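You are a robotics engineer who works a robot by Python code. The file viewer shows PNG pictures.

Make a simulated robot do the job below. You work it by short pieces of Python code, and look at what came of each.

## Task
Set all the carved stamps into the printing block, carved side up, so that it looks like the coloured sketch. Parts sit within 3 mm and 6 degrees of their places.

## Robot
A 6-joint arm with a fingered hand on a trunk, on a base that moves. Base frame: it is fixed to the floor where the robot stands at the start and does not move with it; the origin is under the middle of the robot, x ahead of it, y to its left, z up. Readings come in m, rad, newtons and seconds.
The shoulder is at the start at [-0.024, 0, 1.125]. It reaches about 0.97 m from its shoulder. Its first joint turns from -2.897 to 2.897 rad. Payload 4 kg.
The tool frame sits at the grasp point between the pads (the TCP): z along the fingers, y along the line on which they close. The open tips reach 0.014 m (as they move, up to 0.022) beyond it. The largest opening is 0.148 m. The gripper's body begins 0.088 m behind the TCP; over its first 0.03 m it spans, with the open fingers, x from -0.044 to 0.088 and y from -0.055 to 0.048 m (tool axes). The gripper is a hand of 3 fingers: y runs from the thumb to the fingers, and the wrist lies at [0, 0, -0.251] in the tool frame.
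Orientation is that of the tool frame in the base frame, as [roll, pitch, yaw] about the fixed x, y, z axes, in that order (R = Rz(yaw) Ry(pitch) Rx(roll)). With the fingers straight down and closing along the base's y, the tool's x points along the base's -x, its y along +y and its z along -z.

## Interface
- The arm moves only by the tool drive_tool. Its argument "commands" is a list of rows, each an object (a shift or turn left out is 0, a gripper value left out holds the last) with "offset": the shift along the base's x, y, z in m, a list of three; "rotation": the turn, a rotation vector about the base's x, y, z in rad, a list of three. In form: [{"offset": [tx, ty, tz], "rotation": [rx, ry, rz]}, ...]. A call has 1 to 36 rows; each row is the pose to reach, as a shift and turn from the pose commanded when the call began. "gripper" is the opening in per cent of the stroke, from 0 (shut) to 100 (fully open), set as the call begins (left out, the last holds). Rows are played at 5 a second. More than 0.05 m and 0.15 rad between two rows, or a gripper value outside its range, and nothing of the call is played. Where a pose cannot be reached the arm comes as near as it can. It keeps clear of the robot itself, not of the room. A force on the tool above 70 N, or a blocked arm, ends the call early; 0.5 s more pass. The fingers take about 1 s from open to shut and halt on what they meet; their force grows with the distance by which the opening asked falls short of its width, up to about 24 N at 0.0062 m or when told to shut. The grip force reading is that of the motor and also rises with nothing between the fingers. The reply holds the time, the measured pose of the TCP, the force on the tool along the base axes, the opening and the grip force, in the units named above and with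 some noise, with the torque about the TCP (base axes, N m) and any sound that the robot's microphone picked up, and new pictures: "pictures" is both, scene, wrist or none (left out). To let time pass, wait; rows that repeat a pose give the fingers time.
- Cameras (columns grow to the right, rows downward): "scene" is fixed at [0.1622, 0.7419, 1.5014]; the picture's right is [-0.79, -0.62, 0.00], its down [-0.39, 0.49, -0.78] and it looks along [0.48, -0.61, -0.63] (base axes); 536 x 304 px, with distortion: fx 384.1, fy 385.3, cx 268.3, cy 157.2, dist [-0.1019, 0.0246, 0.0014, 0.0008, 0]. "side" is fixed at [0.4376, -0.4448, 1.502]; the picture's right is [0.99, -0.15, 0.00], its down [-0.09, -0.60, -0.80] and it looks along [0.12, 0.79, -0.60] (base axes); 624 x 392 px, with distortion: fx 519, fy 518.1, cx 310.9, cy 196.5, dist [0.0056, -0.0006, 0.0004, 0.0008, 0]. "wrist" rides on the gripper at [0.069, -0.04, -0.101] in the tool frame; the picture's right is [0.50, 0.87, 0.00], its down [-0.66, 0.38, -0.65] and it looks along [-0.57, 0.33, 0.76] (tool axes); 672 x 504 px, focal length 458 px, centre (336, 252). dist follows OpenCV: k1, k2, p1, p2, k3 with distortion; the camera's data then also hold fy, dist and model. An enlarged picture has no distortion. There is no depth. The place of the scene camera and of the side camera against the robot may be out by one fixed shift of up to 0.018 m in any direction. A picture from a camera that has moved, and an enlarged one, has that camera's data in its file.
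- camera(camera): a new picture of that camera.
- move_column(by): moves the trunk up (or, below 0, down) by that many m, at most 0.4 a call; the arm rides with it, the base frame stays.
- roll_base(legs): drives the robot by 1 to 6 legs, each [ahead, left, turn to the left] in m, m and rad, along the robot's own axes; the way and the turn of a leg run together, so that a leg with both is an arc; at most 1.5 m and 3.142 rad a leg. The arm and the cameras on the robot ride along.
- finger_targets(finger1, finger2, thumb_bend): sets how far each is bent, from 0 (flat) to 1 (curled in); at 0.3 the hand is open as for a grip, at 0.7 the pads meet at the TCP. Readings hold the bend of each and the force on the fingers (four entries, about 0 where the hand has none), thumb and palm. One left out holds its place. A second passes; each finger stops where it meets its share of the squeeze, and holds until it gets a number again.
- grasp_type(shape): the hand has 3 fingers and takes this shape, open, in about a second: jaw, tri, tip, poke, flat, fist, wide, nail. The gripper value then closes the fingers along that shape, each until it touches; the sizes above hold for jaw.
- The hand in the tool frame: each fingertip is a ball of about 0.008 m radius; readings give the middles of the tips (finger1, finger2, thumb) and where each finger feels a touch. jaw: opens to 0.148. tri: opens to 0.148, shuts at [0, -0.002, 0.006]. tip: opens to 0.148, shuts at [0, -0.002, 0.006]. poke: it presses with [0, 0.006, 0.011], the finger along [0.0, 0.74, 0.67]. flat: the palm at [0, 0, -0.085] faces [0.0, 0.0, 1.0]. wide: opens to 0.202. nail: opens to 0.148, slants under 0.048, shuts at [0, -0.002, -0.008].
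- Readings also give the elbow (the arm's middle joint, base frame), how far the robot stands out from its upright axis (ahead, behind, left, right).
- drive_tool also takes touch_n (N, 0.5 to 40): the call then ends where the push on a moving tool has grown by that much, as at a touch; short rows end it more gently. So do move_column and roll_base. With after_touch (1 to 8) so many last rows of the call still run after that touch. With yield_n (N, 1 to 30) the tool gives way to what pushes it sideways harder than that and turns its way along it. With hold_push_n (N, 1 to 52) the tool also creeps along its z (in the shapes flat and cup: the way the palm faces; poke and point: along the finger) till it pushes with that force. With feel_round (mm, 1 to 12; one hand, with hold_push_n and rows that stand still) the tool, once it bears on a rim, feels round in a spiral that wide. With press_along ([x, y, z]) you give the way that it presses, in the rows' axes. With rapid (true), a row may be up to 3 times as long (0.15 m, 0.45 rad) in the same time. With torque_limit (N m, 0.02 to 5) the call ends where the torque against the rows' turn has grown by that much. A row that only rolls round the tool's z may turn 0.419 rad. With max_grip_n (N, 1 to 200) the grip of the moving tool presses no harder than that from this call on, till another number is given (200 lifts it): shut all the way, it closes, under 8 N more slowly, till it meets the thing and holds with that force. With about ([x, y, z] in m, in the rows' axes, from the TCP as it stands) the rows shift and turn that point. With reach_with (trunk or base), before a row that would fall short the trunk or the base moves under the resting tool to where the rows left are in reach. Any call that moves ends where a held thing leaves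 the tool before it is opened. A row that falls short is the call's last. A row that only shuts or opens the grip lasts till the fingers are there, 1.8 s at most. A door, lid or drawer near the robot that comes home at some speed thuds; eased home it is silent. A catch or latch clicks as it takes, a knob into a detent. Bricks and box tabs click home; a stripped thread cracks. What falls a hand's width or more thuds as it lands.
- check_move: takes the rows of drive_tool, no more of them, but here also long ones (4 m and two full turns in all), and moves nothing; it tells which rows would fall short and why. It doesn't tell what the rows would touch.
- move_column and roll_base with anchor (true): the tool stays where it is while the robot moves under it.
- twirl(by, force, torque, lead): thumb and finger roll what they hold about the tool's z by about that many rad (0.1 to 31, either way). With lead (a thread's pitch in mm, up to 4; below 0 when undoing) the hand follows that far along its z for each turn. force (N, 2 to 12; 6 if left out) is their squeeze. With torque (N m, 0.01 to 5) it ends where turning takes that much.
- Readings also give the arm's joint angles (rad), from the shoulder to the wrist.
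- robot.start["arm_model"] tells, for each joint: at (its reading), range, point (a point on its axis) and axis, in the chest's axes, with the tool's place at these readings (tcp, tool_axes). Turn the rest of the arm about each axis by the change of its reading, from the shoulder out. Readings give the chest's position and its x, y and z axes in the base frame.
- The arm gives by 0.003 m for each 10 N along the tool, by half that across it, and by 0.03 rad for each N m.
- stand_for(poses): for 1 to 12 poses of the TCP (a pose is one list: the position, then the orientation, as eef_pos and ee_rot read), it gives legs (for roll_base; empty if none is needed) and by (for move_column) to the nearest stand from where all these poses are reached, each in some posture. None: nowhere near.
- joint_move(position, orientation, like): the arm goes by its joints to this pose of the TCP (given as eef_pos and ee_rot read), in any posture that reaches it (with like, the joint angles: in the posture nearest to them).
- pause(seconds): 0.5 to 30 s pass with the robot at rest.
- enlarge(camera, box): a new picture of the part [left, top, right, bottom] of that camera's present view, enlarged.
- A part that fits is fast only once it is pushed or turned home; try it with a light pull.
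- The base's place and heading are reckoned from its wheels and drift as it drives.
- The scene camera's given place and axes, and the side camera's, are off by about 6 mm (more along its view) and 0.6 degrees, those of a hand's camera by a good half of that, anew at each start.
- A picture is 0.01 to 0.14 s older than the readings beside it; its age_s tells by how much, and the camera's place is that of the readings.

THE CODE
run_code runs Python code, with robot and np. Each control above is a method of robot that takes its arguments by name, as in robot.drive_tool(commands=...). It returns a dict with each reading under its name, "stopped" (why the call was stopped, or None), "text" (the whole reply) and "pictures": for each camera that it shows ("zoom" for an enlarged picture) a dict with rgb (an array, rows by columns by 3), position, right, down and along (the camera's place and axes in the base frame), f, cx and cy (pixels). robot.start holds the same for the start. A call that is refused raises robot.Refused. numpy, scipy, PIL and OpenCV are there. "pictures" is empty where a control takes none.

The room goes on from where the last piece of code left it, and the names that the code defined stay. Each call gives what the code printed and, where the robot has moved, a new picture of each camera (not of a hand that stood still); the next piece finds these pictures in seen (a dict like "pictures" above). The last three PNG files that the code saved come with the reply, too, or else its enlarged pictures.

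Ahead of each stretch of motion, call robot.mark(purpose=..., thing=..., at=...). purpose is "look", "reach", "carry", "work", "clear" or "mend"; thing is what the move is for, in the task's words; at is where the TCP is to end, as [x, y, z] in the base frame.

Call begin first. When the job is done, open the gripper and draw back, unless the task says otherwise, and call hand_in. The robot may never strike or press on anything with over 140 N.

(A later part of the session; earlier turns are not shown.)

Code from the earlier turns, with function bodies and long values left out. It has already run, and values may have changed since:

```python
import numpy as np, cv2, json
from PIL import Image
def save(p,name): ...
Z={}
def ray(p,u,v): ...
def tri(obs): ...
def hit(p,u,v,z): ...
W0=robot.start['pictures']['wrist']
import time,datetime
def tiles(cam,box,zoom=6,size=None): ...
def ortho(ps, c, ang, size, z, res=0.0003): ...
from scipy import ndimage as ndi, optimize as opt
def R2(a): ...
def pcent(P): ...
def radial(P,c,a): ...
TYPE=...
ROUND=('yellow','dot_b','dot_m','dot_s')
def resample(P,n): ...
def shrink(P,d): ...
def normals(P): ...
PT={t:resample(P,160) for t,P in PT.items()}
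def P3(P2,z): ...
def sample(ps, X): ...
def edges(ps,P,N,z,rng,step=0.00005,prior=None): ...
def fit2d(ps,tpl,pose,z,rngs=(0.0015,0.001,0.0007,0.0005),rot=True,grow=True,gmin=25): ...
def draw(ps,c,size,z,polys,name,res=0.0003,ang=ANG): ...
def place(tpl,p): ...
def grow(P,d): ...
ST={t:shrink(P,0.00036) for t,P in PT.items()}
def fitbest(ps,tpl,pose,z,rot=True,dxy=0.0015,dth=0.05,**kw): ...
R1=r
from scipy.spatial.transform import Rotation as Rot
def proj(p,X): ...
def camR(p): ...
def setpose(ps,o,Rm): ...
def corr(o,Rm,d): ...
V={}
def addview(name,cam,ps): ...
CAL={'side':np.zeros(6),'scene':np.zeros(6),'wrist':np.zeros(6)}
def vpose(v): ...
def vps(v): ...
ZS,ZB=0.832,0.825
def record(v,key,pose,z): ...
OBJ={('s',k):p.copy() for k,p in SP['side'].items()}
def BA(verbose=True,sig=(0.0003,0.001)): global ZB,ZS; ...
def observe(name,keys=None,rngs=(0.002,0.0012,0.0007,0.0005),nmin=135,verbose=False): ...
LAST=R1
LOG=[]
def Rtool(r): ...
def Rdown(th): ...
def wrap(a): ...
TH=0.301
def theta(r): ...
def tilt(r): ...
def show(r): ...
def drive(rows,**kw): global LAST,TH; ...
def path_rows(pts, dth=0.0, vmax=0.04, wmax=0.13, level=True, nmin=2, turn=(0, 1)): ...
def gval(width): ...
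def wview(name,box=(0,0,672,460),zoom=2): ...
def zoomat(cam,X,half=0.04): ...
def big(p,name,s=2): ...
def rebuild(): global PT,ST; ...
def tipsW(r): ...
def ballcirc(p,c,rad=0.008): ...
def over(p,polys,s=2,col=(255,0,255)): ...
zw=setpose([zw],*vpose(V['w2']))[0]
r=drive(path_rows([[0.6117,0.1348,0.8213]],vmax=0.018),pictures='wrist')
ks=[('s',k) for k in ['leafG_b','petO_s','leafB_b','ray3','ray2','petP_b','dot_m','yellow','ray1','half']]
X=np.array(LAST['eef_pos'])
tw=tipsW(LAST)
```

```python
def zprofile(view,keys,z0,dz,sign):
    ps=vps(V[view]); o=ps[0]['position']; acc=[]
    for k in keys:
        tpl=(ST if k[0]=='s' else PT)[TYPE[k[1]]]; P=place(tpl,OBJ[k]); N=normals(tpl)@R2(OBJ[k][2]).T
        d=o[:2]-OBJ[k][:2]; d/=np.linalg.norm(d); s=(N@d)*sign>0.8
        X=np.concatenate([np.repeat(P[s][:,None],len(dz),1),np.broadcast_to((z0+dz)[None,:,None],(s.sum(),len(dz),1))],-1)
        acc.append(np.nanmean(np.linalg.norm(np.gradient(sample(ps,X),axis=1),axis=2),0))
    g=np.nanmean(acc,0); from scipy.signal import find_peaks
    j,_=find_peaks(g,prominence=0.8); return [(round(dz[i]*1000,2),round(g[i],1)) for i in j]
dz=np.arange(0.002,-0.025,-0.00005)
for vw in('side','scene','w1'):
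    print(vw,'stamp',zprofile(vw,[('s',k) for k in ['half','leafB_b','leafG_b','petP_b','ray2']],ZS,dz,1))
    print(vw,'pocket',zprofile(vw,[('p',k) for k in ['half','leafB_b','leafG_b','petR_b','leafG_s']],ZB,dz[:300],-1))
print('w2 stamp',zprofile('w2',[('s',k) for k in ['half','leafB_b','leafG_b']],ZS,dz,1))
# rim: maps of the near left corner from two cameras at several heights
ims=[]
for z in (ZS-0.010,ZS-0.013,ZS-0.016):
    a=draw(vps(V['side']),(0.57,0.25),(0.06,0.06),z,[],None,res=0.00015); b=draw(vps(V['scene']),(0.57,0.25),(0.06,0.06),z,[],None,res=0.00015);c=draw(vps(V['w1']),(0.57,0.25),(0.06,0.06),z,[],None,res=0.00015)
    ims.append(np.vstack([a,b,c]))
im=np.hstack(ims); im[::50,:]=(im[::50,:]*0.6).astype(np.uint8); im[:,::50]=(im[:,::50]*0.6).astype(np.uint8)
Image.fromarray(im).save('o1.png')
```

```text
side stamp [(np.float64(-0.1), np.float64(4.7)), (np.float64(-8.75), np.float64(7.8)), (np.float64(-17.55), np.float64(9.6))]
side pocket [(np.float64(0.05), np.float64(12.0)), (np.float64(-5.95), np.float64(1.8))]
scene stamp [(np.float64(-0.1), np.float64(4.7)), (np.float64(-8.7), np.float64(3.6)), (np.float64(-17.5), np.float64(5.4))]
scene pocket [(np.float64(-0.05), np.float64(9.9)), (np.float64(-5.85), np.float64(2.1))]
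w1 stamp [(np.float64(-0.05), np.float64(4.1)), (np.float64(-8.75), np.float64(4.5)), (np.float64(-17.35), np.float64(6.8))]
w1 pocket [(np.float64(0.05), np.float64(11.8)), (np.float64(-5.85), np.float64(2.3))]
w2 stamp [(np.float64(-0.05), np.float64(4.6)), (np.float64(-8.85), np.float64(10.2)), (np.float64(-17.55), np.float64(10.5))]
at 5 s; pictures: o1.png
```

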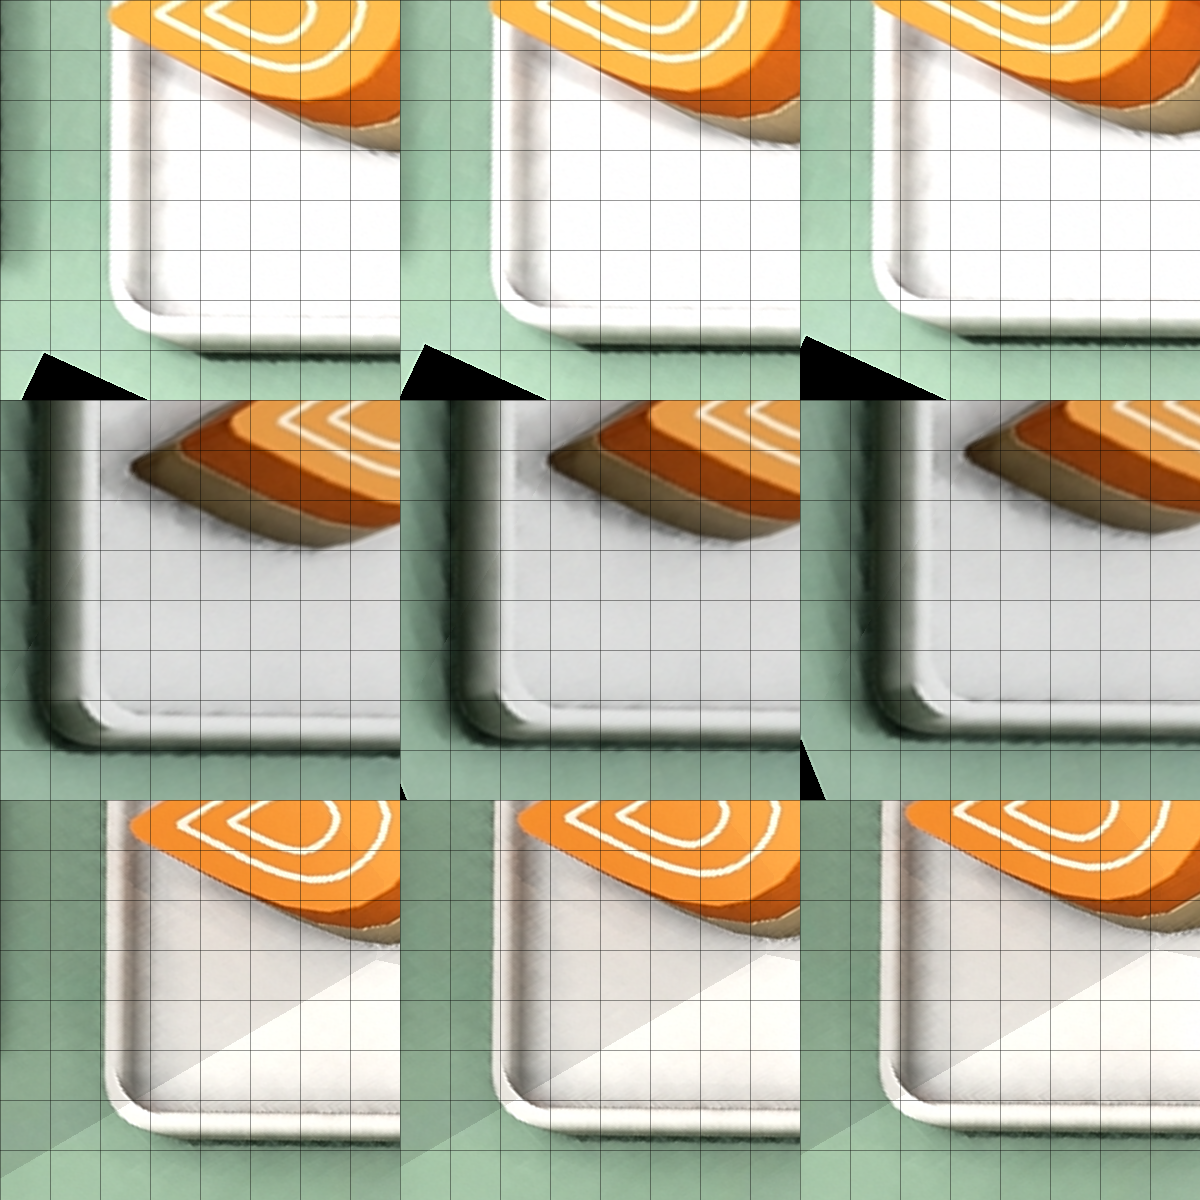

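```python
import inspect
PRI={'ZS':(0.822,0.0005)}
def BA(verbose=True,sig=(0.0003,0.001),fixobj=False):
    global ZS,ZB
    keys=list(OBJ); wv=[n for n in V if V[n]['cam']=='wrist' and V[n]['obs']]; idx={k:i for i,k in enumerate(keys)}
    x0=np.r_[ZS,ZB,CAL['side'],CAL['scene'],CAL['wrist'],np.concatenate([V[n]['d'] for n in wv]),np.concatenate([OBJ[k][:2] for k in keys])]
    n0=20+6*len(wv)
    pre={n:(np.array([idx[k] for k in v['obs']]),np.array([k[0]=='s' for k in v['obs']]),np.array([o[0] for o in v['obs'].values()])) for n,v in V.items() if v['obs']}
    def res(x,split=False):
        cal={'side':x[2:8],'scene':x[8:14],'wrist':x[14:20]}; P=x[n0:].reshape(-1,2); out={}
        for n,(ii,ss,ob) in pre.items():
            v=V[n]; o,Rm=corr(v['o'],v['R'],cal[v['cam']])
            if n in wv: j=20+6*wv.index(n); o,Rm=corr(o,Rm,x[j:j+6])
            X=(np.c_[P[ii],np.where(ss,x[0],x[1])]-o)@Rm
            out[n]=((X[:,:2]-ob*X[:,2:])/0.00007).ravel()
        if split: return out
        pr=[x[2:5]/0.02,x[5:8]/0.02,x[8:11]/0.02,x[11:14]/0.02,x[14:17]/0.003,x[17:20]/0.006,[(x[0]-PRI['ZS'][0])/PRI['ZS'][1]]]
        if 'wx' in PRI: pr.append([(x[14]-PRI['wx'][0])/PRI['wx'][1]])
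        for i in range(len(wv)): pr+= [x[20+6*i:23+6*i]/sig[0],x[23+6*i:26+6*i]/sig[1]]
        return np.concatenate(list(out.values())+pr)
    s=opt.least_squares(res,x0,x_scale=0.001,loss='soft_l1',f_scale=2.0); x=s.x
    ZS,ZB=x[:2]; CAL['side'],CAL['scene'],CAL['wrist']=x[2:8],x[8:14],x[14:20]
    for i,n in enumerate(wv): V[n]['d']=x[20+6*i:26+6*i]
    for k,p in zip(keys,x[n0:].reshape(-1,2)):
        OBJ[k][:2]=p; z=ZS if k[0]=='s' else ZB; an=[]
        for n,v in V.items():
            if k in v['obs']:
                o,Rm=vpose(v); Q=[]
                for ob in v['obs'][k]:
                    d=Rm@np.r_[ob,1]; Q.append(o+d*(z-o[2])/d[2])
                an.append(np.arctan2(*(Q[1]-Q[0])[1::-1]))
        if an and k[1] not in ROUND: OBJ[k][2]=an[0]+np.median(wrap(np.array(an)-an[0]))
    if verbose:
        C=np.sqrt(np.diag(np.linalg.pinv(s.jac.T@s.jac)))
        print('ZS %.4f ZB %.4f +-%.4f'%(ZS,ZB,C[0])); print({c:np.round(d*1000,1) for c,d in CAL.items()}); print('wrist sd',np.round(C[14:20]*1000,2))
        for n,r in res(x,True).items(): print(' ',n,len(r)//2,'rms mm %.3f max %.2f'%(np.sqrt(np.mean(r**2))*0.07,abs(r).max()*0.07),np.round(V[n]['d']*1000,2))
PRI['wx']=(0.0015,0.0007)
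BA()
y=OBJ[('s','yellow')]; print(y)
CMD=np.array([0.6131,0.1360,0.8206])
tgt=np.r_[y[:2]+0.0012*np.array([-np.sin(TH),np.cos(TH)]),0.8245]; print(tgt)
off=tgt-np.array(LAST['eef_pos'])
r=drive([{'offset':off.tolist()}]*2); CMD=CMD+off
r=drive([{'offset':[0,0,0]}],gripper=0,max_grip_n=7,pictures='wrist'); print(r['text'])
```

```text
ZS 0.8219 ZB 0.8180 +-0.0005
{'side': array([12.8, -2. ,  6.2,  4.8,  6.1,  0.4]), 'scene': array([-12.6,   6.3,   8.5,  -5.4,  -0.6,  -4.1]), 'wrist': array([ 1.4,  1.7, -2.9,  1.2, -3.2,  5.5])}
wrist sd [0.68 2.48 2.18 0.85 2.88 3.29]
  side 39 rms mm 0.026 max 0.09 [0. 0. 0. 0. 0. 0.]
  scene 39 rms mm 0.033 max 0.11 [0. 0. 0. 0. 0. 0.]
  w1 32 rms mm 0.022 max 0.06 [-0.29 -0.14  0.09  0.17 -0.88  1.66]
  w2 10 rms mm 0.045 max 0.14 [ 0.19  0.65 -0.3  -0.23  0.12 -1.4 ]
  w3 5 rms mm 0.032 max 0.07 [ 0.08 -0.33  0.16  0.1   0.63  0.01]
[0.6126 0.1324 0.    ]
[0.6122 0.1336 0.8245]
t 6.1 pos [0.6116 0.134  0.8233] th 0.3006 tilt [0.0008 0.0009] F [0.5, 0.1, 0.2] w 0.0323 ff 0.0 [0.8, 0.1, 0.0, 0.0, 0.0, 0.0] stop None
t 7.4 pos [0.6118 0.1343 0.8233] th 0.3006 tilt [0.0008 0.0009] F [-0.5, 0.8, -0.1] w 0.0198 ff 7.0 [6.5, 6.9, 0.1, 0.1, 6.5, 0.0] stop None
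time_s: 7.4
eef_pos: [0.6118, 0.1343, 0.8233]
ee_rot: [3.141, 0.001, -2.841]
contact_force: [-0.5, 0.8, -0.1]
mean force: [0.14, -0.04, 0.32]
torque: [0.02, 0.0, 0.0]
width: 0.0198
finger_force: 7.0
shape: jaw
bend: [0.65, 0.64, 0.65]
finger forces: [6.5, 6.9, 0.1, 0.1, 6.5, 0.0]
fingertips: [[0.0147, 0.0092, 0.0062], [-0.0163, 0.0095, 0.006], [0.0008, -0.0169, 0.0067]]
touch: [[0.0104, 0.0073, 0.0065], [-0.0112, 0.0062, 0.0053], [0.0, -0.0109, 0.0057]]
joint angles: [0.122, 0.538, 0.0, 2.189, 0.058, 0.284, -1.747]
elbow: [0.4777, 0.1181, 1.395]
joints allow a turn about the tool's z of: [4.712, -1.222]
trunk travel left (down, up): [-0.275, 0.042]
robot x, y, heading: [0.2442, 0.0685, 0.303]
stands out: [0.425, 0.278, 0.341, 0.26]
chest position: [0.1943, 0.0554, 1.129]
chest axes: [[0.9469, 0.2932, -0.1322], [-0.2958, 0.9553, 0.0], [0.1263, 0.0391, 0.9912]]
at 7 s; pictures: scene, wrist, side
```

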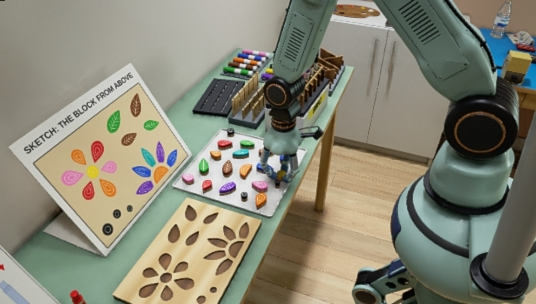

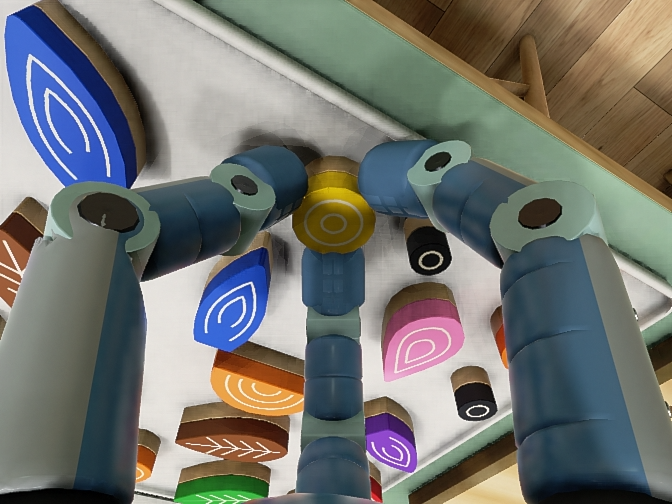

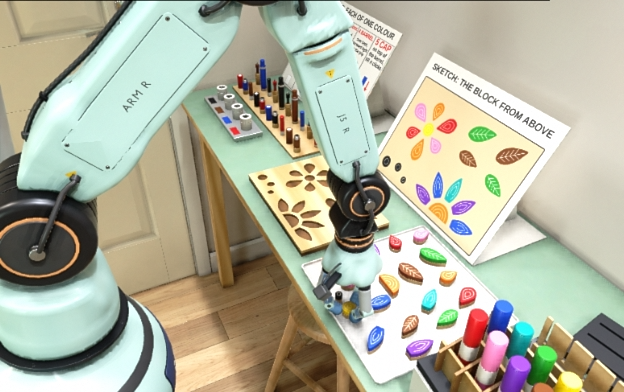

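```python
G0=LAST
v=wview('w4')
OBJ_y=OBJ.pop(('s','yellow'))
for n in V: V[n]['obs'].pop(('s','yellow'),None)
ks=[('s',k) for k in ['ray2','petP_b','dot_m','half','dot_s']]
print(observe('w4',ks,verbose=True,nmin=125)); BA()
zw=robot.enlarge(camera='wrist',box=[220,120,450,292])['pictures']['zoom']; zw=setpose([zw],*vpose(V['w4']))[0]
q,d,e,n=fitbest([zw],ST['yellow'],OBJ_y,ZS,rot=False); print(q,d,n, 'tool',(np.r_[q[:2],ZS]-np.array(LAST['eef_pos']))@Rtool(LAST))
FD=np.array([[np.cos(np.pi/6),0.5,0],[-np.cos(np.pi/6),0.5,0],[0,-1,0]])
def balls(r,out=0.0038,dz=0): return np.array(r['eef_pos'])+(np.array(r['fingertips'])+FD*out+[0,0,dz])@Rtool(r).T
X=np.array(LAST['eef_pos']); tw=balls(LAST)
for p,n in((zw,'f1.png'),(zoomat('side',X),'f2.png'),(zoomat('scene',X),'f3.png')):
    Image.fromarray(over(p,[ballcirc(p,c,0.0095) for c in tw]+[proj(p,P3(place(ST['yellow'],q),ZS))[::3]])).save(n)
```

```text
('s', 'ray2') [1.23 0.15 3.38] 0.19 154
('s', 'petP_b') [ 0.93  0.88 -1.9 ] 0.21 156
('s', 'dot_m') [1.03 1.48 0.  ] 0.12 153
('s', 'half') [ 1.67  0.61 -5.  ] 0.17 138
('s', 'dot_s') [0.49 0.22 0.  ] 0.26 151
[('s', 'ray2'), ('s', 'petP_b'), ('s', 'dot_m'), ('s', 'half'), ('s', 'dot_s')]
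ZS 0.8219 ZB 0.8180 +-0.0005
{'side': array([12.6, -1.7,  7.3,  4.7,  6.5,  0.7]), 'scene': array([-12.6,   6.4,  10.4,  -5.2,  -0.3,  -3.6]), 'wrist': array([ 1.4,  1.3, -2.6,  1.7, -3.7,  6. ])}
wrist sd [0.68 2.42 2.12 0.83 2.92 3.3 ]
  side 38 rms mm 0.027 max 0.09 [0. 0. 0. 0. 0. 0.]
  scene 38 rms mm 0.030 max 0.10 [0. 0. 0. 0. 0. 0.]
  w1 31 rms mm 0.023 max 0.06 [-0.33 -0.16  0.1  -0.14 -0.87  1.61]
  w2 9 rms mm 0.047 max 0.14 [ 0.06  0.72 -0.6  -0.62  0.1  -1.47]
  w3 4 rms mm 0.034 max 0.05 [-0.02 -0.19 -0.13 -0.26  0.49  0.08]
  w4 5 rms mm 0.037 max 0.09 [ 0.28 -0.11  0.6   1.23  0.12 -0.  ]
[0.6128 0.1343 0.    ] 0.0001221223505497324 140 tool [-0.0009 -0.0003  0.0014]
at 7 s; pictures: f1.png, f2.png, f3.png
```

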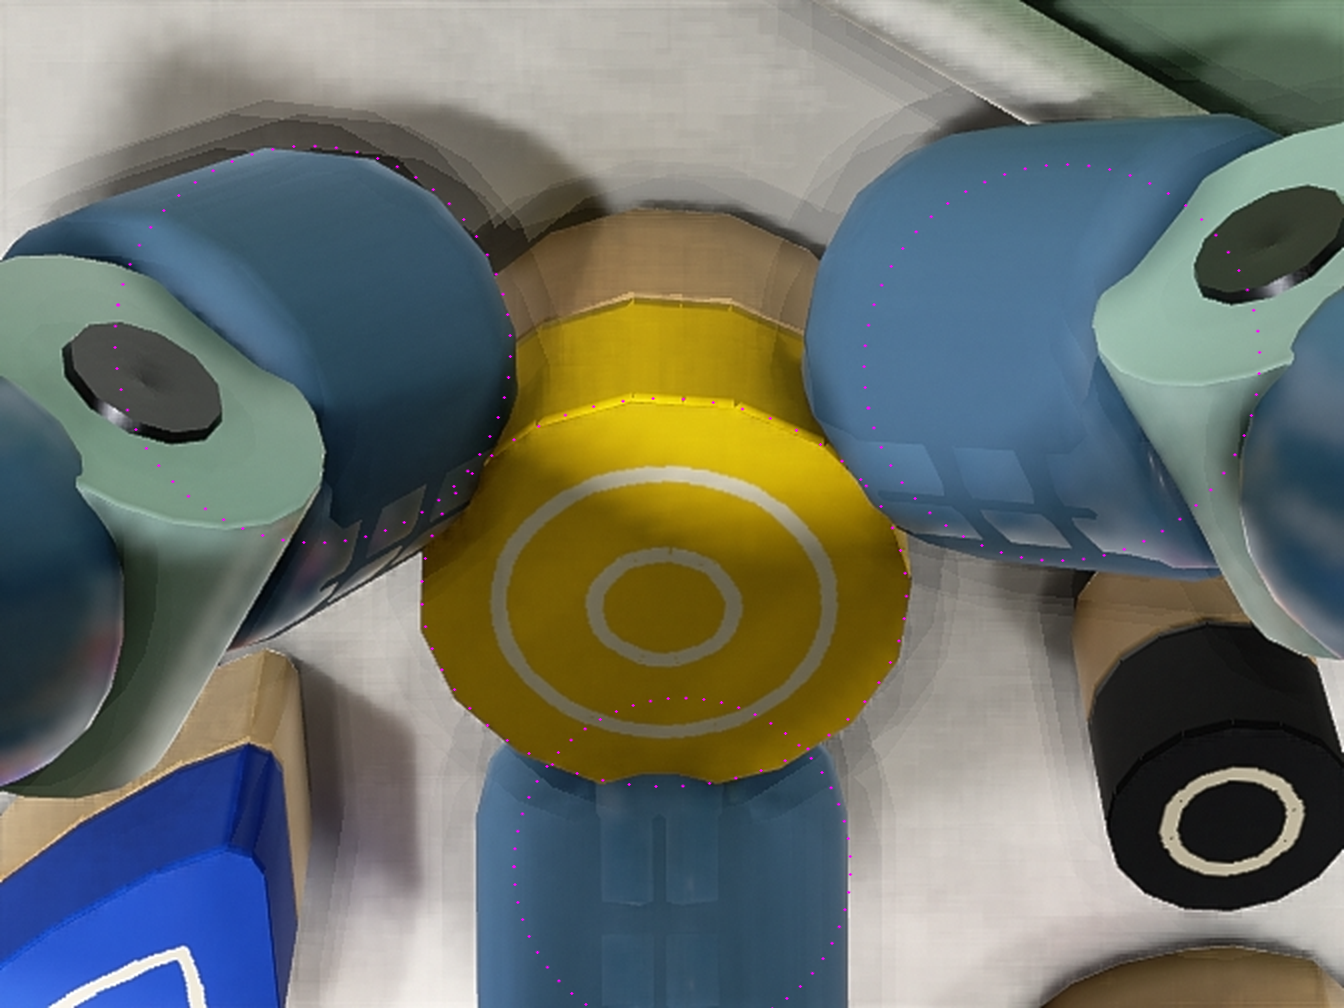

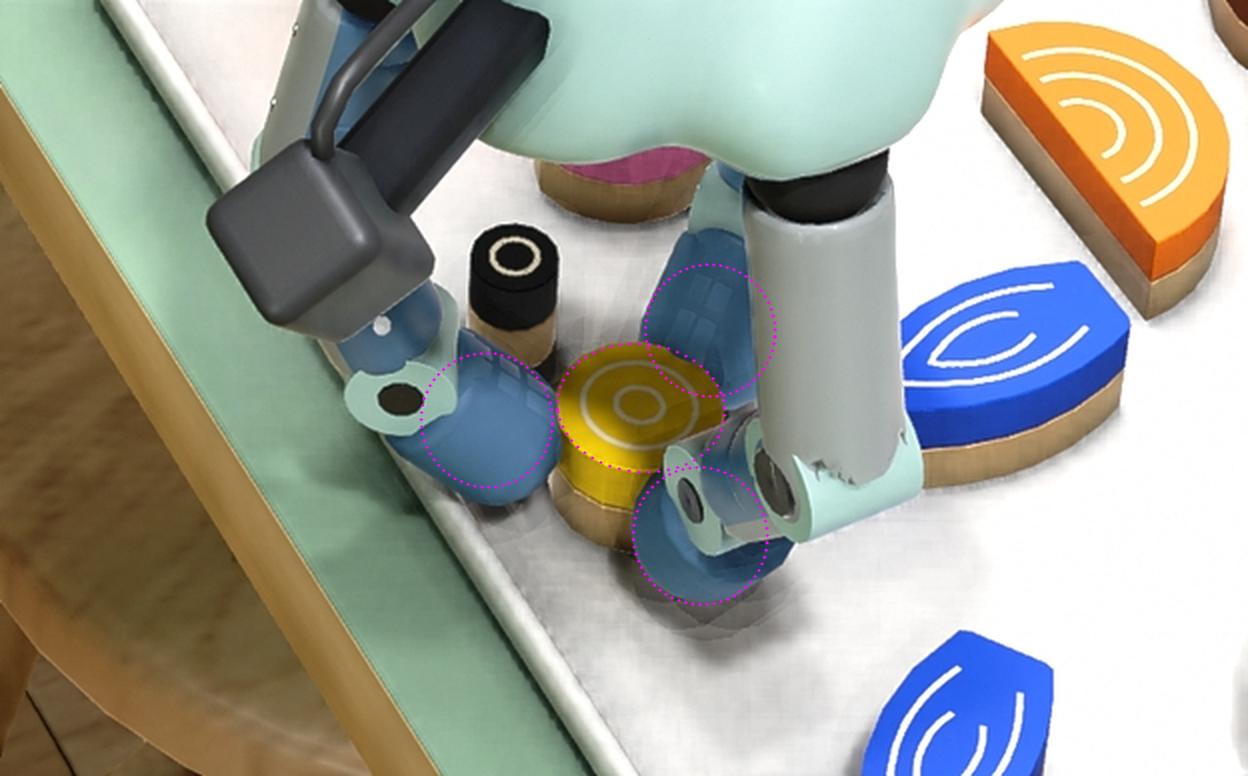

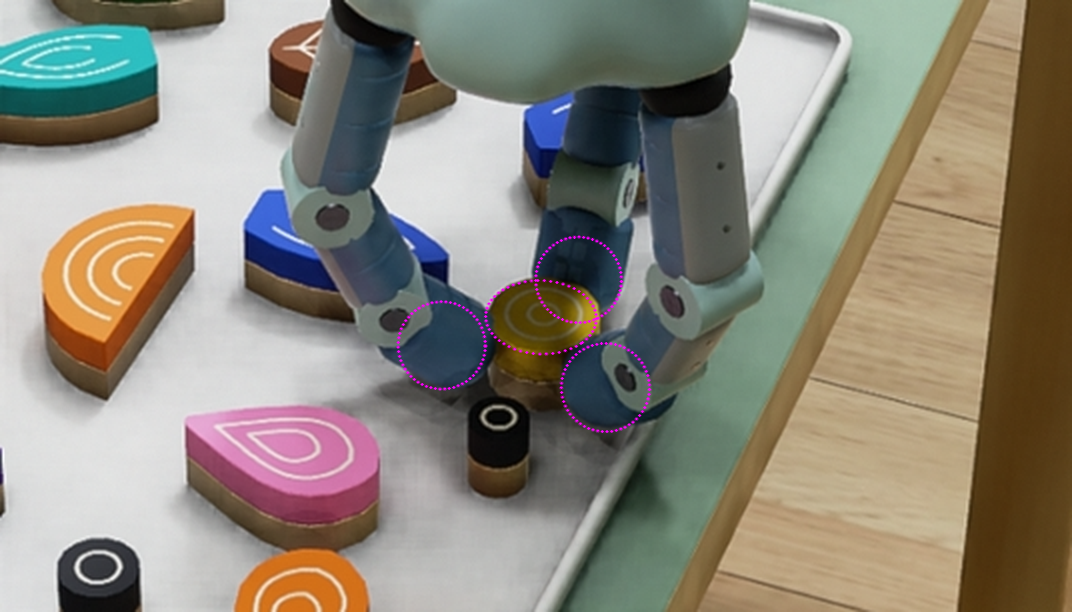

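```python
HS=0.0175
def imedges(p,uv,nv,rng):
    # search along image normals nv (unit) within rng px (per point); returns offset px, strength, ok
    if '_f' not in p: p['_f']=cv2.GaussianBlur(p['rgb'].astype(np.float32),(0,0),0.7)
    H,W=p['rgb'].shape[:2]; Rm=max(3.0,float(np.max(rng))); s=np.arange(-Rm-2,Rm+2.01,0.25)
    X=uv[:,None]+nv[:,None]*s[None,:,None]
    ok=(X[...,0].min(1)>1)&(X[...,0].max(1)<W-2)&(X[...,1].min(1)>1)&(X[...,1].max(1)<H-2)
    C=cv2.remap(p['_f'],np.nan_to_num(X[...,0]).astype(np.float32),np.nan_to_num(X[...,1]).astype(np.float32),cv2.INTER_LINEAR)
    C=np.sqrt(np.maximum(C,0)+10)*16
    G=np.linalg.norm(ndi.gaussian_filter1d(C,2.5,axis=1,order=1,mode='nearest'),axis=2)*4
    rr=np.maximum(rng,2.0)[:,None]; pk=np.zeros_like(G,bool); pk[:,1:-1]=(G[:,1:-1]>=G[:,:-2])&(G[:,1:-1]>G[:,2:])
    Gw=np.minimum(G,40)**0.7*np.exp(-(s[None]/rr)**2/1.0)*(abs(s)[None]<=rr)*pk
    j=np.clip(Gw.argmax(1),1,len(s)-2); i=np.arange(len(j)); a,b,c=G[i,j-1],G[i,j],G[i,j+1]
    return s[j]+0.25*np.clip(0.5*(a-c)/np.minimum(a-2*b+c,-1e-6),-1,1),b,ok&(Gw.max(1)>0)&(b>4)
def capsules(r):
    # rough finger model in the world: list of (a,b,radius)
    Rm=Rtool(r); o=np.array(r['eef_pos']); out=[]
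    for t,d in zip(np.array(r['fingertips']),FD):
        rad=t@d; c=d*(rad+0.0038)+[0,0,0.006]; k=c+d*0.011+[0,0,-0.0095]; m=d*(0.038+0.55*rad)+[0,0,-0.033]; b=d*0.036+[0,0,-0.085]
        for a_,b_,R_ in((c,k,0.0095),(k,m,0.0095),(m,b,0.011)): out.append((o+Rm@a_,o+Rm@b_,R_))
    return out
def hidden(o,X,caps,marg=0.0007):
    D=o-X; L=np.linalg.norm(D,axis=1); D=D/L[:,None]; h=np.zeros(len(X),bool)
    for a,b,R_ in caps:
        for t in np.linspace(0,1,max(2,int(np.linalg.norm(b-a)/0.004))):
            c=a+t*(b-a)-X; s=np.clip((c*D).sum(1),0.002,None); h|=np.linalg.norm(c-D*s[:,None],axis=1)<R_+marg
    return h
def stampcurves(t):
    P=ST[t]; N=normals(P); Tn=np.stack([-N[:,1],N[:,0]],1)
    return np.vstack([P3(P,0),P3(P,-HS/2),P3(P,-HS)]),np.vstack([P3(Tn,0)]*3),np.vstack([P3(N,0)]*3),np.repeat([0,1,2],len(P))
def fitheld(t,X0,R0,views,caps,rngs=(0.002,0.0012,0.0007,0.0004,0.0003),sig=(0.003,0.003,0.002,0.03,0.03,0.2),verbose=True):
    # pose of the stamp's top centre and axes from edges in several cameras
    P,Tn,N,lv=stampcurves(t); x=np.zeros(7); sg=np.r_[sig,0.00015]
    if t in ROUND: sg[5]=1e-5
    def geo(x):
        Rm=Rot.from_rotvec(x[3:6]).as_matrix()@R0; return (P+N*x[6])@Rm.T+X0+x[:3],Rm
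    for rng in rngs:
        Xw,Rm=geo(x); Js=[];es=[];info=[]
        for p in views:
            D=p['position']-Xw; dist=np.linalg.norm(D,axis=1); f=((N@Rm.T)*D).sum(1)/dist
            s=((lv==0)|(f>0.2))&~hidden(p['position'],Xw,caps)
            if s.sum()<5: info.append(np.zeros(0,int)); continue
            uv=proj(p,Xw[s]); tv=proj(p,Xw[s]+(Tn[s]@Rm.T)*1e-4)-uv; tv/=np.linalg.norm(tv,axis=1)[:,None]; nv=np.stack([tv[:,1],-tv[:,0]],1)
            sc=p['f']/((Xw[s]-p['position'])@p['along'])
            e,G,ok=imedges(p,uv,nv,rng*sc)
            J=np.stack([((proj(p,geo(x+np.eye(7)[i]*1e-5)[0][s])-uv)*nv).sum(1)/1e-5 for i in range(7)],1)
            Js.append((J/sc[:,None])[ok]); es.append((e/sc)[ok]); info.append(lv[s][ok])
        J=np.vstack(Js); e=np.concatenate(es); w=np.ones(len(e)); c=max(0.00008,rng/6)
        for it in range(12):
            A=np.vstack([J*w[:,None]/0.0003,np.diag(1/sg)]); dx=np.linalg.lstsq(A,np.r_[e*w/0.0003,-x/sg],rcond=None)[0]; res=e-J@dx; w=1/(1+(res/c)**2)**0.75
        x=x+dx
    Xw,Rm=geo(x); sd=np.sqrt(np.diag(np.linalg.inv(A.T@A))); j=0; txt=[]
    for l in info: txt.append('%d/%d'%((abs(res[j:j+len(l)])<0.00015).sum(),len(l))); j+=len(l)
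    out=dict(X=X0+x[:3],R=Rm,grow=x[6],sd=sd,Xw=Xw,inl=txt,frac=float((abs(res)<0.00015).mean()),nin=int((abs(res)<0.00015).sum()))
    if verbose: print('held',np.round(out['X'],5),'yaw %.2f'%np.degrees(np.arctan2(Rm[1,0],Rm[0,0])),'tilt deg',np.round(np.degrees(Rm[:2,2]),2),'grow %.2f'%(x[6]*1000),'sd',np.round(sd[:6]*1000,2),txt)
    return out
def Rz(a): return Rot.from_euler('z',a).as_matrix()
zs,zc=zoomat('side',X),zoomat('scene',X)
caps=capsules(LAST)
for vs in([zw,zs,zc],[zs,zc],[zw]):
    h=fitheld('yellow',np.r_[q[:2],ZS]+[0.0005,-0.0005,0.0007],np.eye(3),vs,caps)
h=fitheld('yellow',np.r_[q[:2],ZS],np.eye(3),[zw,zs,zc],caps)
HELD=dict(X=(h['X']-np.array(LAST['eef_pos']))@Rtool(LAST),R=Rtool(LAST).T@h['R']); print(HELD['X'])
```

```text
held [0.6123 0.1338 0.8226] yaw 0.00 tilt deg [ 0.18 -0.22] grow -0.04 sd [0.05 0.04 0.05 4.55 5.08 0.01] ['163/213', '134/211', '113/244']
held [0.6122 0.1338 0.8226] yaw 0.00 tilt deg [ 0.03 -0.37] grow -0.08 sd [0.05 0.05 0.05 5.29 5.98 0.01] ['129/213', '128/244']
held [0.6122 0.1337 0.823 ] yaw 0.00 tilt deg [ 0.14 -0.09] grow -0.00 sd [0.45 0.48 0.88 7.71 8.48 0.01] ['194/213']
held [0.6123 0.1338 0.8226] yaw 0.00 tilt deg [ 0.18 -0.22] grow -0.04 sd [0.05 0.04 0.05 4.52 5.05 0.01] ['164/213', '135/212', '115/243']
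[-0.0003 -0.0006  0.0007]
at 7 s; pictures: 096_zoom.png, 097_zoom.png
```

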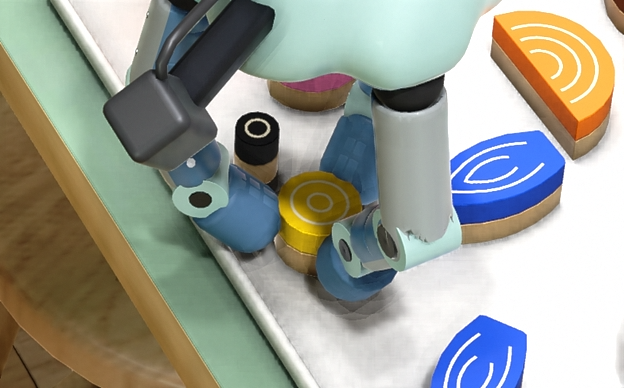

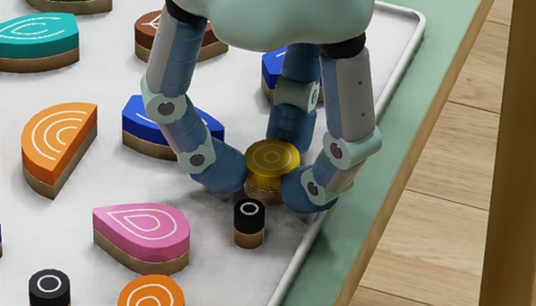

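```python
THC=TH
def path_rows(pts,dth=0.0,vmax=0.042,wmax=0.135,nmin=2,turn=(0,1),lin=0.15,rad=0.02):
    p0=CMD.copy(); P=np.vstack([p0,pts])
    for it in range(4):
        if len(P)>2:
            Q=[P[0]]
            for i,(a,b) in enumerate(zip(P[:-1],P[1:])):
                L=np.linalg.norm(b-a); f=min(0.25,rad/max(L,1e-9))
                if i>0: Q.append(a+f*(b-a))
                if i<len(P)-2: Q.append(b-f*(b-a))
            P=np.array(Q+[P[-1]])
    # vertical way counts more, so that the ends go slowly
    D=np.diff(P,axis=0)*[1,1,2.0]; s=np.r_[0,np.cumsum(np.linalg.norm(D,axis=1))]; L=max(s[-1],1e-9)
    for n in range(nmin,37):
        t=np.arange(n+1)/n; u=(1-lin)*(3*t**2-2*t**3)+lin*t
        X=np.stack([np.interp(u*L,s,P[:,i]) for i in range(3)],1)
        tt=turn if turn[1]<=1 and not isinstance(turn,list) else (min(0.3,turn[0]/L),max(0.7,1-turn[1]/L))
        w=np.clip((u-tt[0])/(tt[1]-tt[0]),0,1); A=dth*w
        if np.linalg.norm(np.diff(X,axis=0),axis=1).max()<=vmax and abs(np.diff(A)).max()<=wmax: break
    return [{'offset':(x-p0).tolist(),'rotation':[0,0,float(a)]} for x,a in zip(X[1:],A[1:])]
def drive(rows,quiet=False,**kw):
    global LAST,TH,CMD,THC
    r=robot.drive_tool(commands=rows,**kw); LAST=r; LOG.append(r); dth=rows[-1].get('rotation',[0,0,0])[2]
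    if r['stopped'] is None: CMD=CMD+rows[-1].get('offset',[0,0,0]); THC+=dth; TH=THC; TH=theta(r)
    else: TH=theta(r); THC=TH; CMD=np.array(r['eef_pos'])
    if not quiet: show(r)
    return r
def settle(t=0.4):
    global LAST,TH
    time.sleep(t); r=robot.camera(camera='wrist')
    if 'eef_pos' in r: LAST=r; TH=theta(r)
    return r
pk=OBJ[('p','yellow')]; th1=0.9
off=Rdown(th1)@HELD['X']; tgt=np.r_[pk[:2],ZB+HS+0.004]-off; print(tgt,CMD)
robot.mark(purpose='carry',thing='yellow flower-centre stamp',at=(tgt-[0,0,0.007]).tolist())
ZT=0.868
rows=path_rows([[*CMD[:2],ZT],[*tgt[:2],ZT],tgt],dth=th1-THC,turn=[0.04,0.04]); print(len(rows))
r=drive(rows); r=settle(); print(r.keys()); show(LAST); print(np.array(LAST['eef_pos'])-CMD)
```

```text
[0.6069 0.5291 0.8402] [0.6116 0.1332 0.8238]
18
t 11.4 pos [0.6069 0.5285 0.8413] th 0.8996 tilt [-0.0031  0.005 ] F [-0.4, 0.2, -0.8] w 0.0198 ff 6.5 [6.4, 7.1, 0.1, 0.0, 5.3, 0.0] stop None
dict_keys(['stopped', 'text', 'taken', 'pictures'])
t 11.4 pos [0.6069 0.5285 0.8413] th 0.8996 tilt [-0.0031  0.005 ] F [-0.4, 0.2, -0.8] w 0.0198 ff 6.5 [6.4, 7.1, 0.1, 0.0, 5.3, 0.0] stop None
[-0.     -0.0006  0.0011]
at 11 s; pictures: scene, wrist, side
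```

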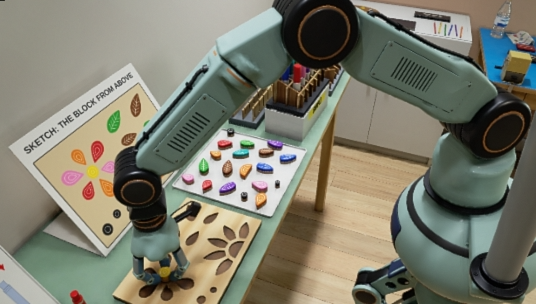

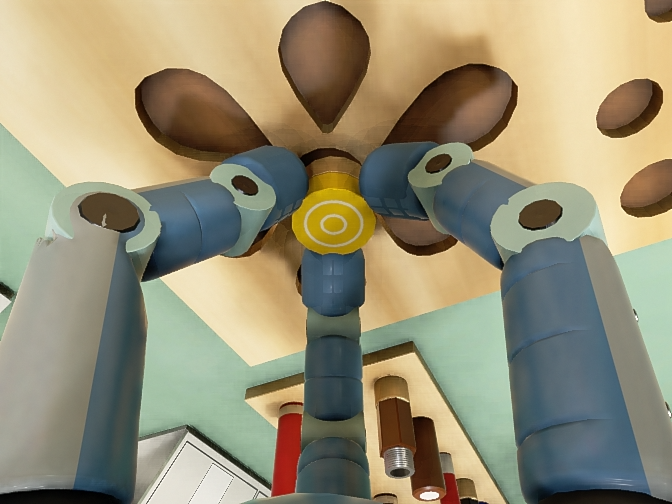

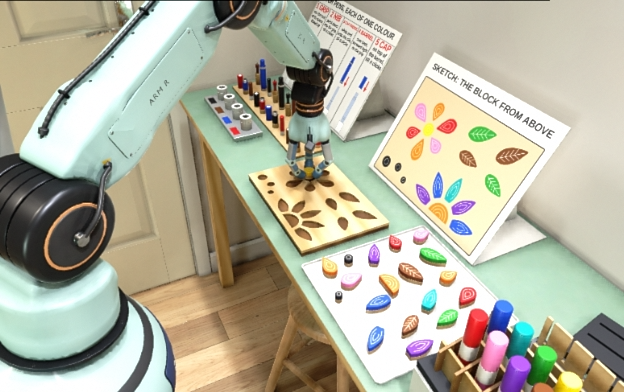

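```python
# nominal camera mount from the readings
E_t=np.mean([(V[n]['o']-np.array(V[n]['r']['eef_pos']))@Rtool(V[n]['r']) for n in('w3','w4')],0)
E_R=Rot.from_matrix([Rtool(V[n]['r']).T@V[n]['R'] for n in('w3','w4')]).mean().as_matrix(); print(E_t,E_R)
E_R=np.array([[0.5,np.sqrt(.75),0],[0,0,0],[0,0,0]]); al=np.array([-0.0693,0.04,0.1072]); 
E_R=Rot.from_matrix([np.diag([-1.,1,-1]).T@camR(W0)]+[Rtool(V[n]['r']).T@V[n]['R'] for n in('w3','w4')]).mean().as_matrix()
def toolfromview(v):
    Rm=v['R']@E_R.T; return v['o']-Rm@E_t,Rm
PLACED={}   # name -> pose of a stamp seated in the block
ONTRAY=set(k[1] for k in OBJ if k[0]=='s')
def landmarks(skip=()):
    Xs=[];Ts=[]
    def add(tpl,p,z):
        N=normals(tpl)@R2(p[2]).T; Xs.append(P3(place(tpl,p),z)); Ts.append(P3(np.stack([-N[:,1],N[:,0]],1),0))
    for k,p in OBJ.items():
        if k[0]=='p' and k[1] not in PLACED: add(PT[TYPE[k[1]]],p,ZB)
        if k[0]=='s' and k[1] in ONTRAY and k[1] not in skip: add(ST[TYPE[k[1]]],p,ZS)
    for k,p in PLACED.items():
        if p is not None: add(ST[TYPE[k]],p,ZB-0.006+HS)
    for a,b in BEDGE:
        t=np.linspace(0.02,0.98,int(np.linalg.norm(b-a)/0.002)); Xs.append(P3(a+np.outer(t,b-a),ZB)); Ts.append(P3(np.tile((b-a)/np.linalg.norm(b-a),(len(t),1)),0))
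    return np.vstack(Xs),np.vstack(Ts)
# block edges from the side camera
ps=vps(V['side']); Cn=[hit(setpose([Z['block']],*vpose(V['side']))[0],u+.5,w+.5,ZB)[:2] for u,w in((81,95),(328,31),(536,251),(251,345))]
lines=[]
for a,b in zip(Cn,Cn[1:]+Cn[:1]):
    t=np.linspace(0.05,0.95,100); d=(b-a)/np.linalg.norm(b-a); n=np.array([d[1],-d[0]]); P=a+np.outer(t,b-a)
    e,G,ok=edges(ps,P,np.tile(n,(100,1)),ZB,0.0015); c=np.polyfit(t[ok],e[ok],1); ok&=abs(np.polyval(c,t)-e)<0.0002; c=np.polyfit(t[ok],e[ok],1)
    lines.append((a+n*c[1],b+n*(c[0]+c[1]))); print(ok.sum(),np.linalg.norm(b-a),np.degrees(np.arctan2(*(lines[-1][1]-lines[-1][0])[::-1])))
BEDGE=lines
def localize(v,caps,skip=(),rngs=(0.003,0.0015,0.0008,0.0004,0.0003),sig=(0.002,0.004),verbose=True):
    X,Tn=landmarks(skip); o0,R0=corr(v['o'],v['R'],CAL['wrist']); x=v['d'].copy(); sg=np.repeat(sig,3)
    s=(np.linalg.norm(X-o0,axis=1)<0.32)&((X-o0)@R0[:,2]>0.03); X,Tn=X[s],Tn[s]
    s=~hidden(o0,X,caps,0.002); X,Tn=X[s],Tn[s]
    for rng in rngs:
        ps=setpose(v['ps'],*corr(o0,R0,x)); Js=[];es=[]; M=[]
        for p in ps:
            uv=proj(p,X); H,W=p['rgb'].shape[:2]; M.append(np.minimum(np.minimum(uv[:,0],W-1-uv[:,0]),np.minimum(uv[:,1],H-1-uv[:,1])))
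        M=np.array(M)
        for i,p in enumerate(ps):
            s=(M.argmax(0)==i)&(M[i]>4)
            if s.sum()<3: continue
            uv=proj(p,X[s]); tv=proj(p,X[s]+Tn[s]*1e-4)-uv; tv/=np.linalg.norm(tv,axis=1)[:,None]; nv=np.stack([tv[:,1],-tv[:,0]],1)
            sc=p['f']/((X[s]-p['position'])@p['along']); e,G,ok=imedges(p,uv,nv,rng*sc)
            J=np.stack([((proj(setpose([p],*corr(o0,R0,x+np.eye(6)[j]*1e-5))[0],X[s])-uv)*nv).sum(1)/1e-5 for j in range(6)],1)
            Js.append((J/sc[:,None])[ok]); es.append((e/sc)[ok])
        J=np.vstack(Js); e=np.concatenate(es); w=np.ones(len(e)); c=max(0.00008,rng/6)
        for it in range(12):
            A=np.vstack([J*w[:,None]/0.0003,np.diag(1/sg)]); dx=np.linalg.lstsq(A,np.r_[e*w/0.0003,-x/sg],rcond=None)[0]; res=e-J@dx; w=1/(1+(res/c)**2)**0.75
        x=x+dx
    v['d']=x; v['inl']=(int((abs(res)<0.00015).sum()),len(res)); v['cov']=np.linalg.inv(A.T@A)
    if verbose: print('wrist view',np.round(x*1000,2),'inliers',v['inl'])
v=wview('w5'); to,tR=toolfromview(v); print('tool from picture',to,tR[:2,2])
caps=capsules(LAST)
print(observe('w5',[('p',k) for k in['petP_s','petR_b','petO_b','dot_m']],rngs=(0.003,0.0015,0.0008,0.0005),verbose=True,nmin=110))
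localize(v,caps)
def heldviews(v,X):
    zw=robot.enlarge(camera='wrist',box=[196,110,476,320])['pictures']['zoom']
    return [setpose([zw],*vpose(v))[0],zoomat('side',X),zoomat('scene',X)]
Xh=to+tR@HELD['X']; vs=heldviews(v,Xh)
h=fitheld('yellow',Xh,tR@HELD['R'],vs,caps); h2=fitheld('yellow',Xh,tR@HELD['R'],vs[1:],caps); h3=fitheld('yellow',h['X'],h['R'],vs[:1],caps)
print('pocket',pk,'bottom offset mm',(h['X']-h['R'][:,2]*HS-np.r_[pk[:2],ZB])*1000)
def sheet(vs,polys,name='f1.png'):
    ims=[over(p,[proj(p,P) for P in polys],1) for p in vs]; W=sum(i.shape[1] for i in ims[:2]); 
    top=np.zeros((max(ims[0].shape[0],ims[1].shape[0]+ims[2].shape[0]),ims[0].shape[1]+max(ims[1].shape[1],ims[2].shape[1]),3),np.uint8)
    top[:ims[0].shape[0],:ims[0].shape[1]]=ims[0]; x=ims[0].shape[1]
    top[:ims[1].shape[0],x:x+ims[1].shape[1]]=ims[1]; y=ims[1].shape[0]; top[y:y+ims[2].shape[0],x:x+ims[2].shape[1]]=ims[2]
    Image.fromarray(top).save(name)
sheet(vs,[h['Xw'][:160:4],h['Xw'][320::4],P3(place(PT['yellow'],pk),ZB)[::4]])
```

```text
[ 0.0675 -0.04   -0.1024] [[ 0.4995 -0.6564 -0.5654]
 [ 0.8663  0.3786  0.3257]
 [ 0.0003 -0.6526  0.7577]]
97 0.1991932117918705 16.67176308869093
100 0.28977211237883604 -73.18734042320953
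99 0.20008053040317014 -163.15984653663872
100 0.2904444328275308 106.80444639620163
tool from picture [0.606  0.5276 0.8405] [-0.0034  0.0061]
('p', 'petP_s') [ 0.93 -0.73  1.45] 0.05 155
('p', 'petR_b') [ 0.76 -0.8  -8.33] 0.03 133
('p', 'petO_b') [ 0.96 -0.79 -5.23] 0.02 115
('p', 'dot_m') [ 0.97 -0.77  0.  ] 0.06 160
[('p', 'petP_s'), ('p', 'petR_b'), ('p', 'petO_b'), ('p', 'dot_m')]
wrist view [ 1.37  0.62  0.16  0.41 -2.13 -1.21] inliers (824, 913)
held [0.6058 0.5291 0.8404] yaw 34.26 tilt deg [ 0.01 -0.09] grow 0.09 sd [0.04 0.04 0.05 4.21 5.37 0.01] ['188/216', '125/230', '141/231']
held [0.6059 0.5291 0.8403] yaw 34.26 tilt deg [-0.05  0.14] grow 0.10 sd [0.05 0.05 0.05 5.77 6.27 0.01] ['122/229', '144/228']
held [0.6057 0.5288 0.8408] yaw 34.26 tilt deg [ 0.3 -0.3] grow 0.00 sd [0.12 0.65 0.88 6.4  9.33 0.01] ['197/215']
pocket [0.6076 0.529  0.    ] bottom offset mm [-1.7791  0.1615  4.9141]
at 11 s; pictures: f1.png
```

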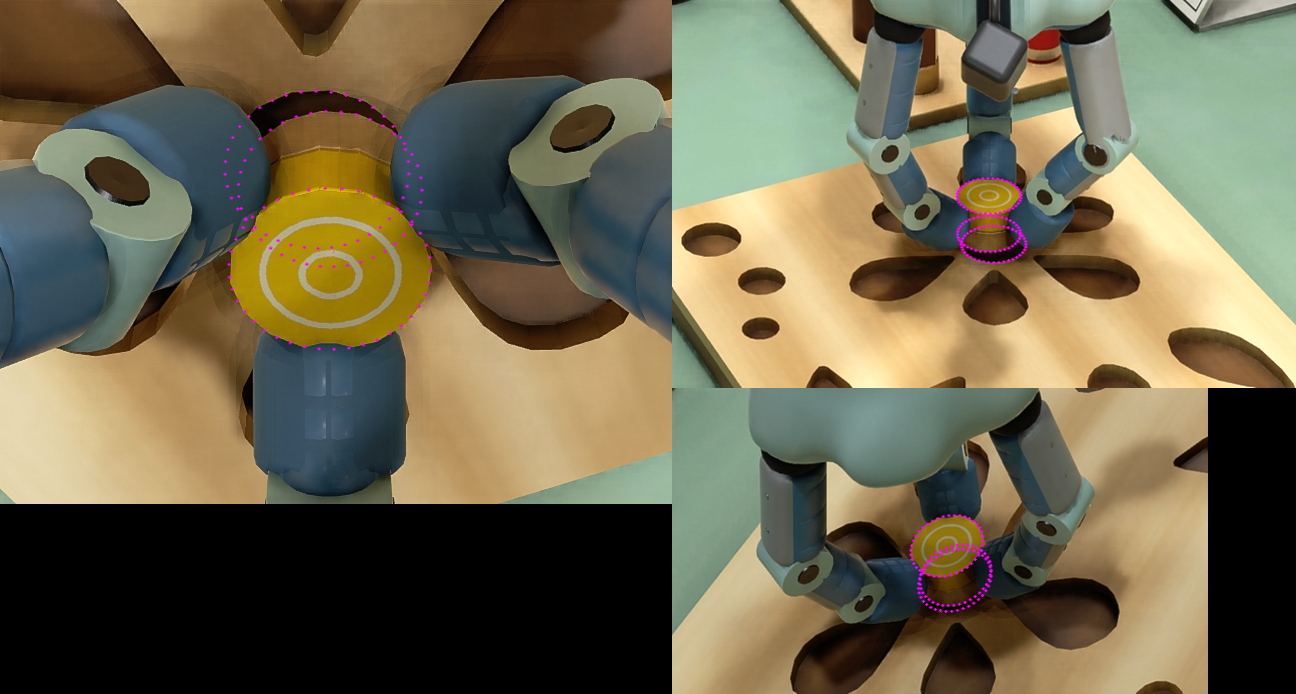

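```python
for r in [robot.start,R1]+LOG:
    if 'wrist' in r['pictures']:
        p=r['pictures']['wrist']; print(r['time_s'],(p['position']-np.array(r['eef_pos']))@Rtool(r),p['position'])
for n in V:
    if V[n]['cam']=='wrist':
        print(n,[tuple(np.round(p['position'],4)) for p in V[n]['ps'][:1]+V[n]['ps'][-1:]], np.round(V[n]['ps'][0]['along'],4),np.round(V[n]['ps'][-1]['along'],4))
for i in range(3):
    r=robot.camera(camera='wrist'); print(r['text'],r['taken'],r['pictures']['wrist']['position'],r['pictures']['wrist']['along'])
print(seen['wrist']['position'])
print(LAST['text'])
```

```text
0.0 [ 0.0697 -0.0399 -0.1011] [ 0.2595 -0.1503  1.1933]
5.5 [ 0.067  -0.0391 -0.102 ] [0.5612 0.0791 0.9232]
7.4 [ 0.068  -0.0408 -0.1029] [0.5588 0.0751 0.9261]
w1 [(np.float64(0.5382), np.float64(0.0049), np.float64(1.193)), (np.float64(0.5382), np.float64(0.0049), np.float64(1.193))] [ 0.4444  0.48   -0.7564] [ 0.4444  0.48   -0.7564]
w2 [(np.float64(0.5581), np.float64(0.0737), np.float64(0.9758)), (np.float64(0.5581), np.float64(0.0737), np.float64(0.9758))] [ 0.4445  0.4803 -0.7562] [ 0.4445  0.4803 -0.7562]
w3 [(np.float64(0.5612), np.float64(0.0791), np.float64(0.9232)), (np.float64(0.5612), np.float64(0.0791), np.float64(0.9232))] [ 0.4439  0.4783 -0.7578] [ 0.4439  0.4783 -0.7578]
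w4 [(np.float64(0.5588), np.float64(0.0751), np.float64(0.9261)), (np.float64(0.5588), np.float64(0.0751), np.float64(0.9261))] [ 0.4445  0.4802 -0.7562] [ 0.4445  0.4802 -0.7562]
w5 [(np.float64(0.5956), np.float64(0.4493), np.float64(0.9425)), (np.float64(0.5956), np.float64(0.4493), np.float64(0.9425))] [ 0.0945  0.6499 -0.7542] [ 0.0945  0.6499 -0.7542]
taken  [0.5956 0.4493 0.9425] [ 0.0945  0.6499 -0.7542]
taken  [0.5956 0.4493 0.9425] [ 0.0945  0.6499 -0.7542]
taken  [0.5956 0.4493 0.9425] [ 0.0945  0.6499 -0.7542]
[0.5956 0.4493 0.9425]
time_s: 11.4
eef_pos: [0.6069, 0.5285, 0.8413]
ee_rot: [3.136, 0.002, -2.242]
contact_force: [-0.4, 0.2, -0.8]
torque: [0.02, -0.01, 0.0]
width: 0.0198
finger_force: 6.5
shape: jaw
bend: [0.65, 0.64, 0.65]
finger forces: [6.4, 7.1, 0.1, 0.0, 5.3, 0.0]
fingertips: [[0.0147, 0.0092, 0.0062], [-0.0165, 0.0102, 0.0055], [0.0008, -0.0169, 0.0067]]
touch: [[0.0084, 0.0075, 0.0068], [-0.0105, 0.0061, 0.0062], [-0.0004, -0.0117, 0.0067]]
joint angles: [-0.578, 0.853, 0.0, 1.384, -0.096, 0.794, -1.527]
elbow: [0.442, 0.3078, 1.306]
joints allow a turn about the tool's z of: [4.538, -1.396]
trunk travel left (down, up): [-0.275, 0.042]
robot x, y, heading: [0.2442, 0.0685, 0.303]
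stands out: [0.54, 0.278, 0.389, 0.26]
chest position: [0.1943, 0.0554, 1.129]
chest axes: [[0.9469, 0.2932, -0.1322], [-0.2958, 0.9553, 0.0], [0.1263, 0.0391, 0.9912]]
at 11 s; pictures: none, as the robot has not moved
```

```python
def ret_h(h,v):
    # stamp pose in the (located) wrist camera's frame: stays the same while the grip holds
    o,Rm=vpose(v); return dict(X=(h['X']-o)@Rm,R=Rm.T@h['R'])
NV=[5]
def measure(name,HC,verbose=True,pic='f1.png'):
    NV[0]+=1; v=wview('w%d'%NV[0]); to,tR=toolfromview(v)
    caps=capsules(LAST); localize(v,caps,skip=(name,),verbose=verbose); o,Rm=vpose(v)
    Xh=o+Rm@HC['X']; vs=heldviews(v,Xh); t=TYPE[name]
    h=fitheld(t,Xh,Rm@HC['R'],vs,caps,verbose=verbose); pk=OBJ[('p',name)]
    h['off']=h['X']-h['R'][:,2]*HS-np.r_[pk[:2],ZB]; h['dyaw']=0.0 if t in ROUND else wrap(np.arctan2(h['R'][1,0],h['R'][0,0])-pk[2]); h['v']=v; h['HC']=ret_h(h,v); h['vs']=vs
    print('  bottom offset mm',np.round(h['off']*1000,2),'dyaw deg %.2f'%np.degrees(h['dyaw']),'slip mm',np.round(Rm@(h['HC']['X']-HC['X'])*1000,2))
    if pic: sheet(vs,[h['Xw'][:160:4],h['Xw'][320::4],P3(place(PT[t],pk),ZB)[::4]],pic)
    return h
HC=ret_h(h,V['w5']); V['w5']['cmd']=(CMD.copy(),THC)
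d=np.array([0.00178,-0.00016,-0.0036])
r=drive([{'offset':(d*[0.7,0.7,0.5]).tolist()},{'offset':d.tolist()}]); time.sleep(0.5)
h=measure('yellow',HC)
```

```text
t 12.3 pos [0.6084 0.5287 0.8382] th 0.8966 tilt [-0.003   0.0036] F [0.7, 0.5, -0.8] w 0.0198 ff 6.8 [6.3, 7.1, 0.0, 0.1, 5.2, 0.0] stop None
wrist view [ 0.47  0.36 -0.3   0.95 -2.13 -1.31] inliers (780, 867)
held [0.6081 0.529  0.8371] yaw 34.25 tilt deg [-0.11 -0.06] grow 0.06 sd [0.04 0.04 0.05 4.2  5.2  0.01] ['197/216', '113/245', '147/236']
  bottom offset mm [0.6  0.09 1.58] dyaw deg 0.00 slip mm [-0.08 -0.05  0.07]
at 12 s; pictures: scene, wrist, side, f1.png
```

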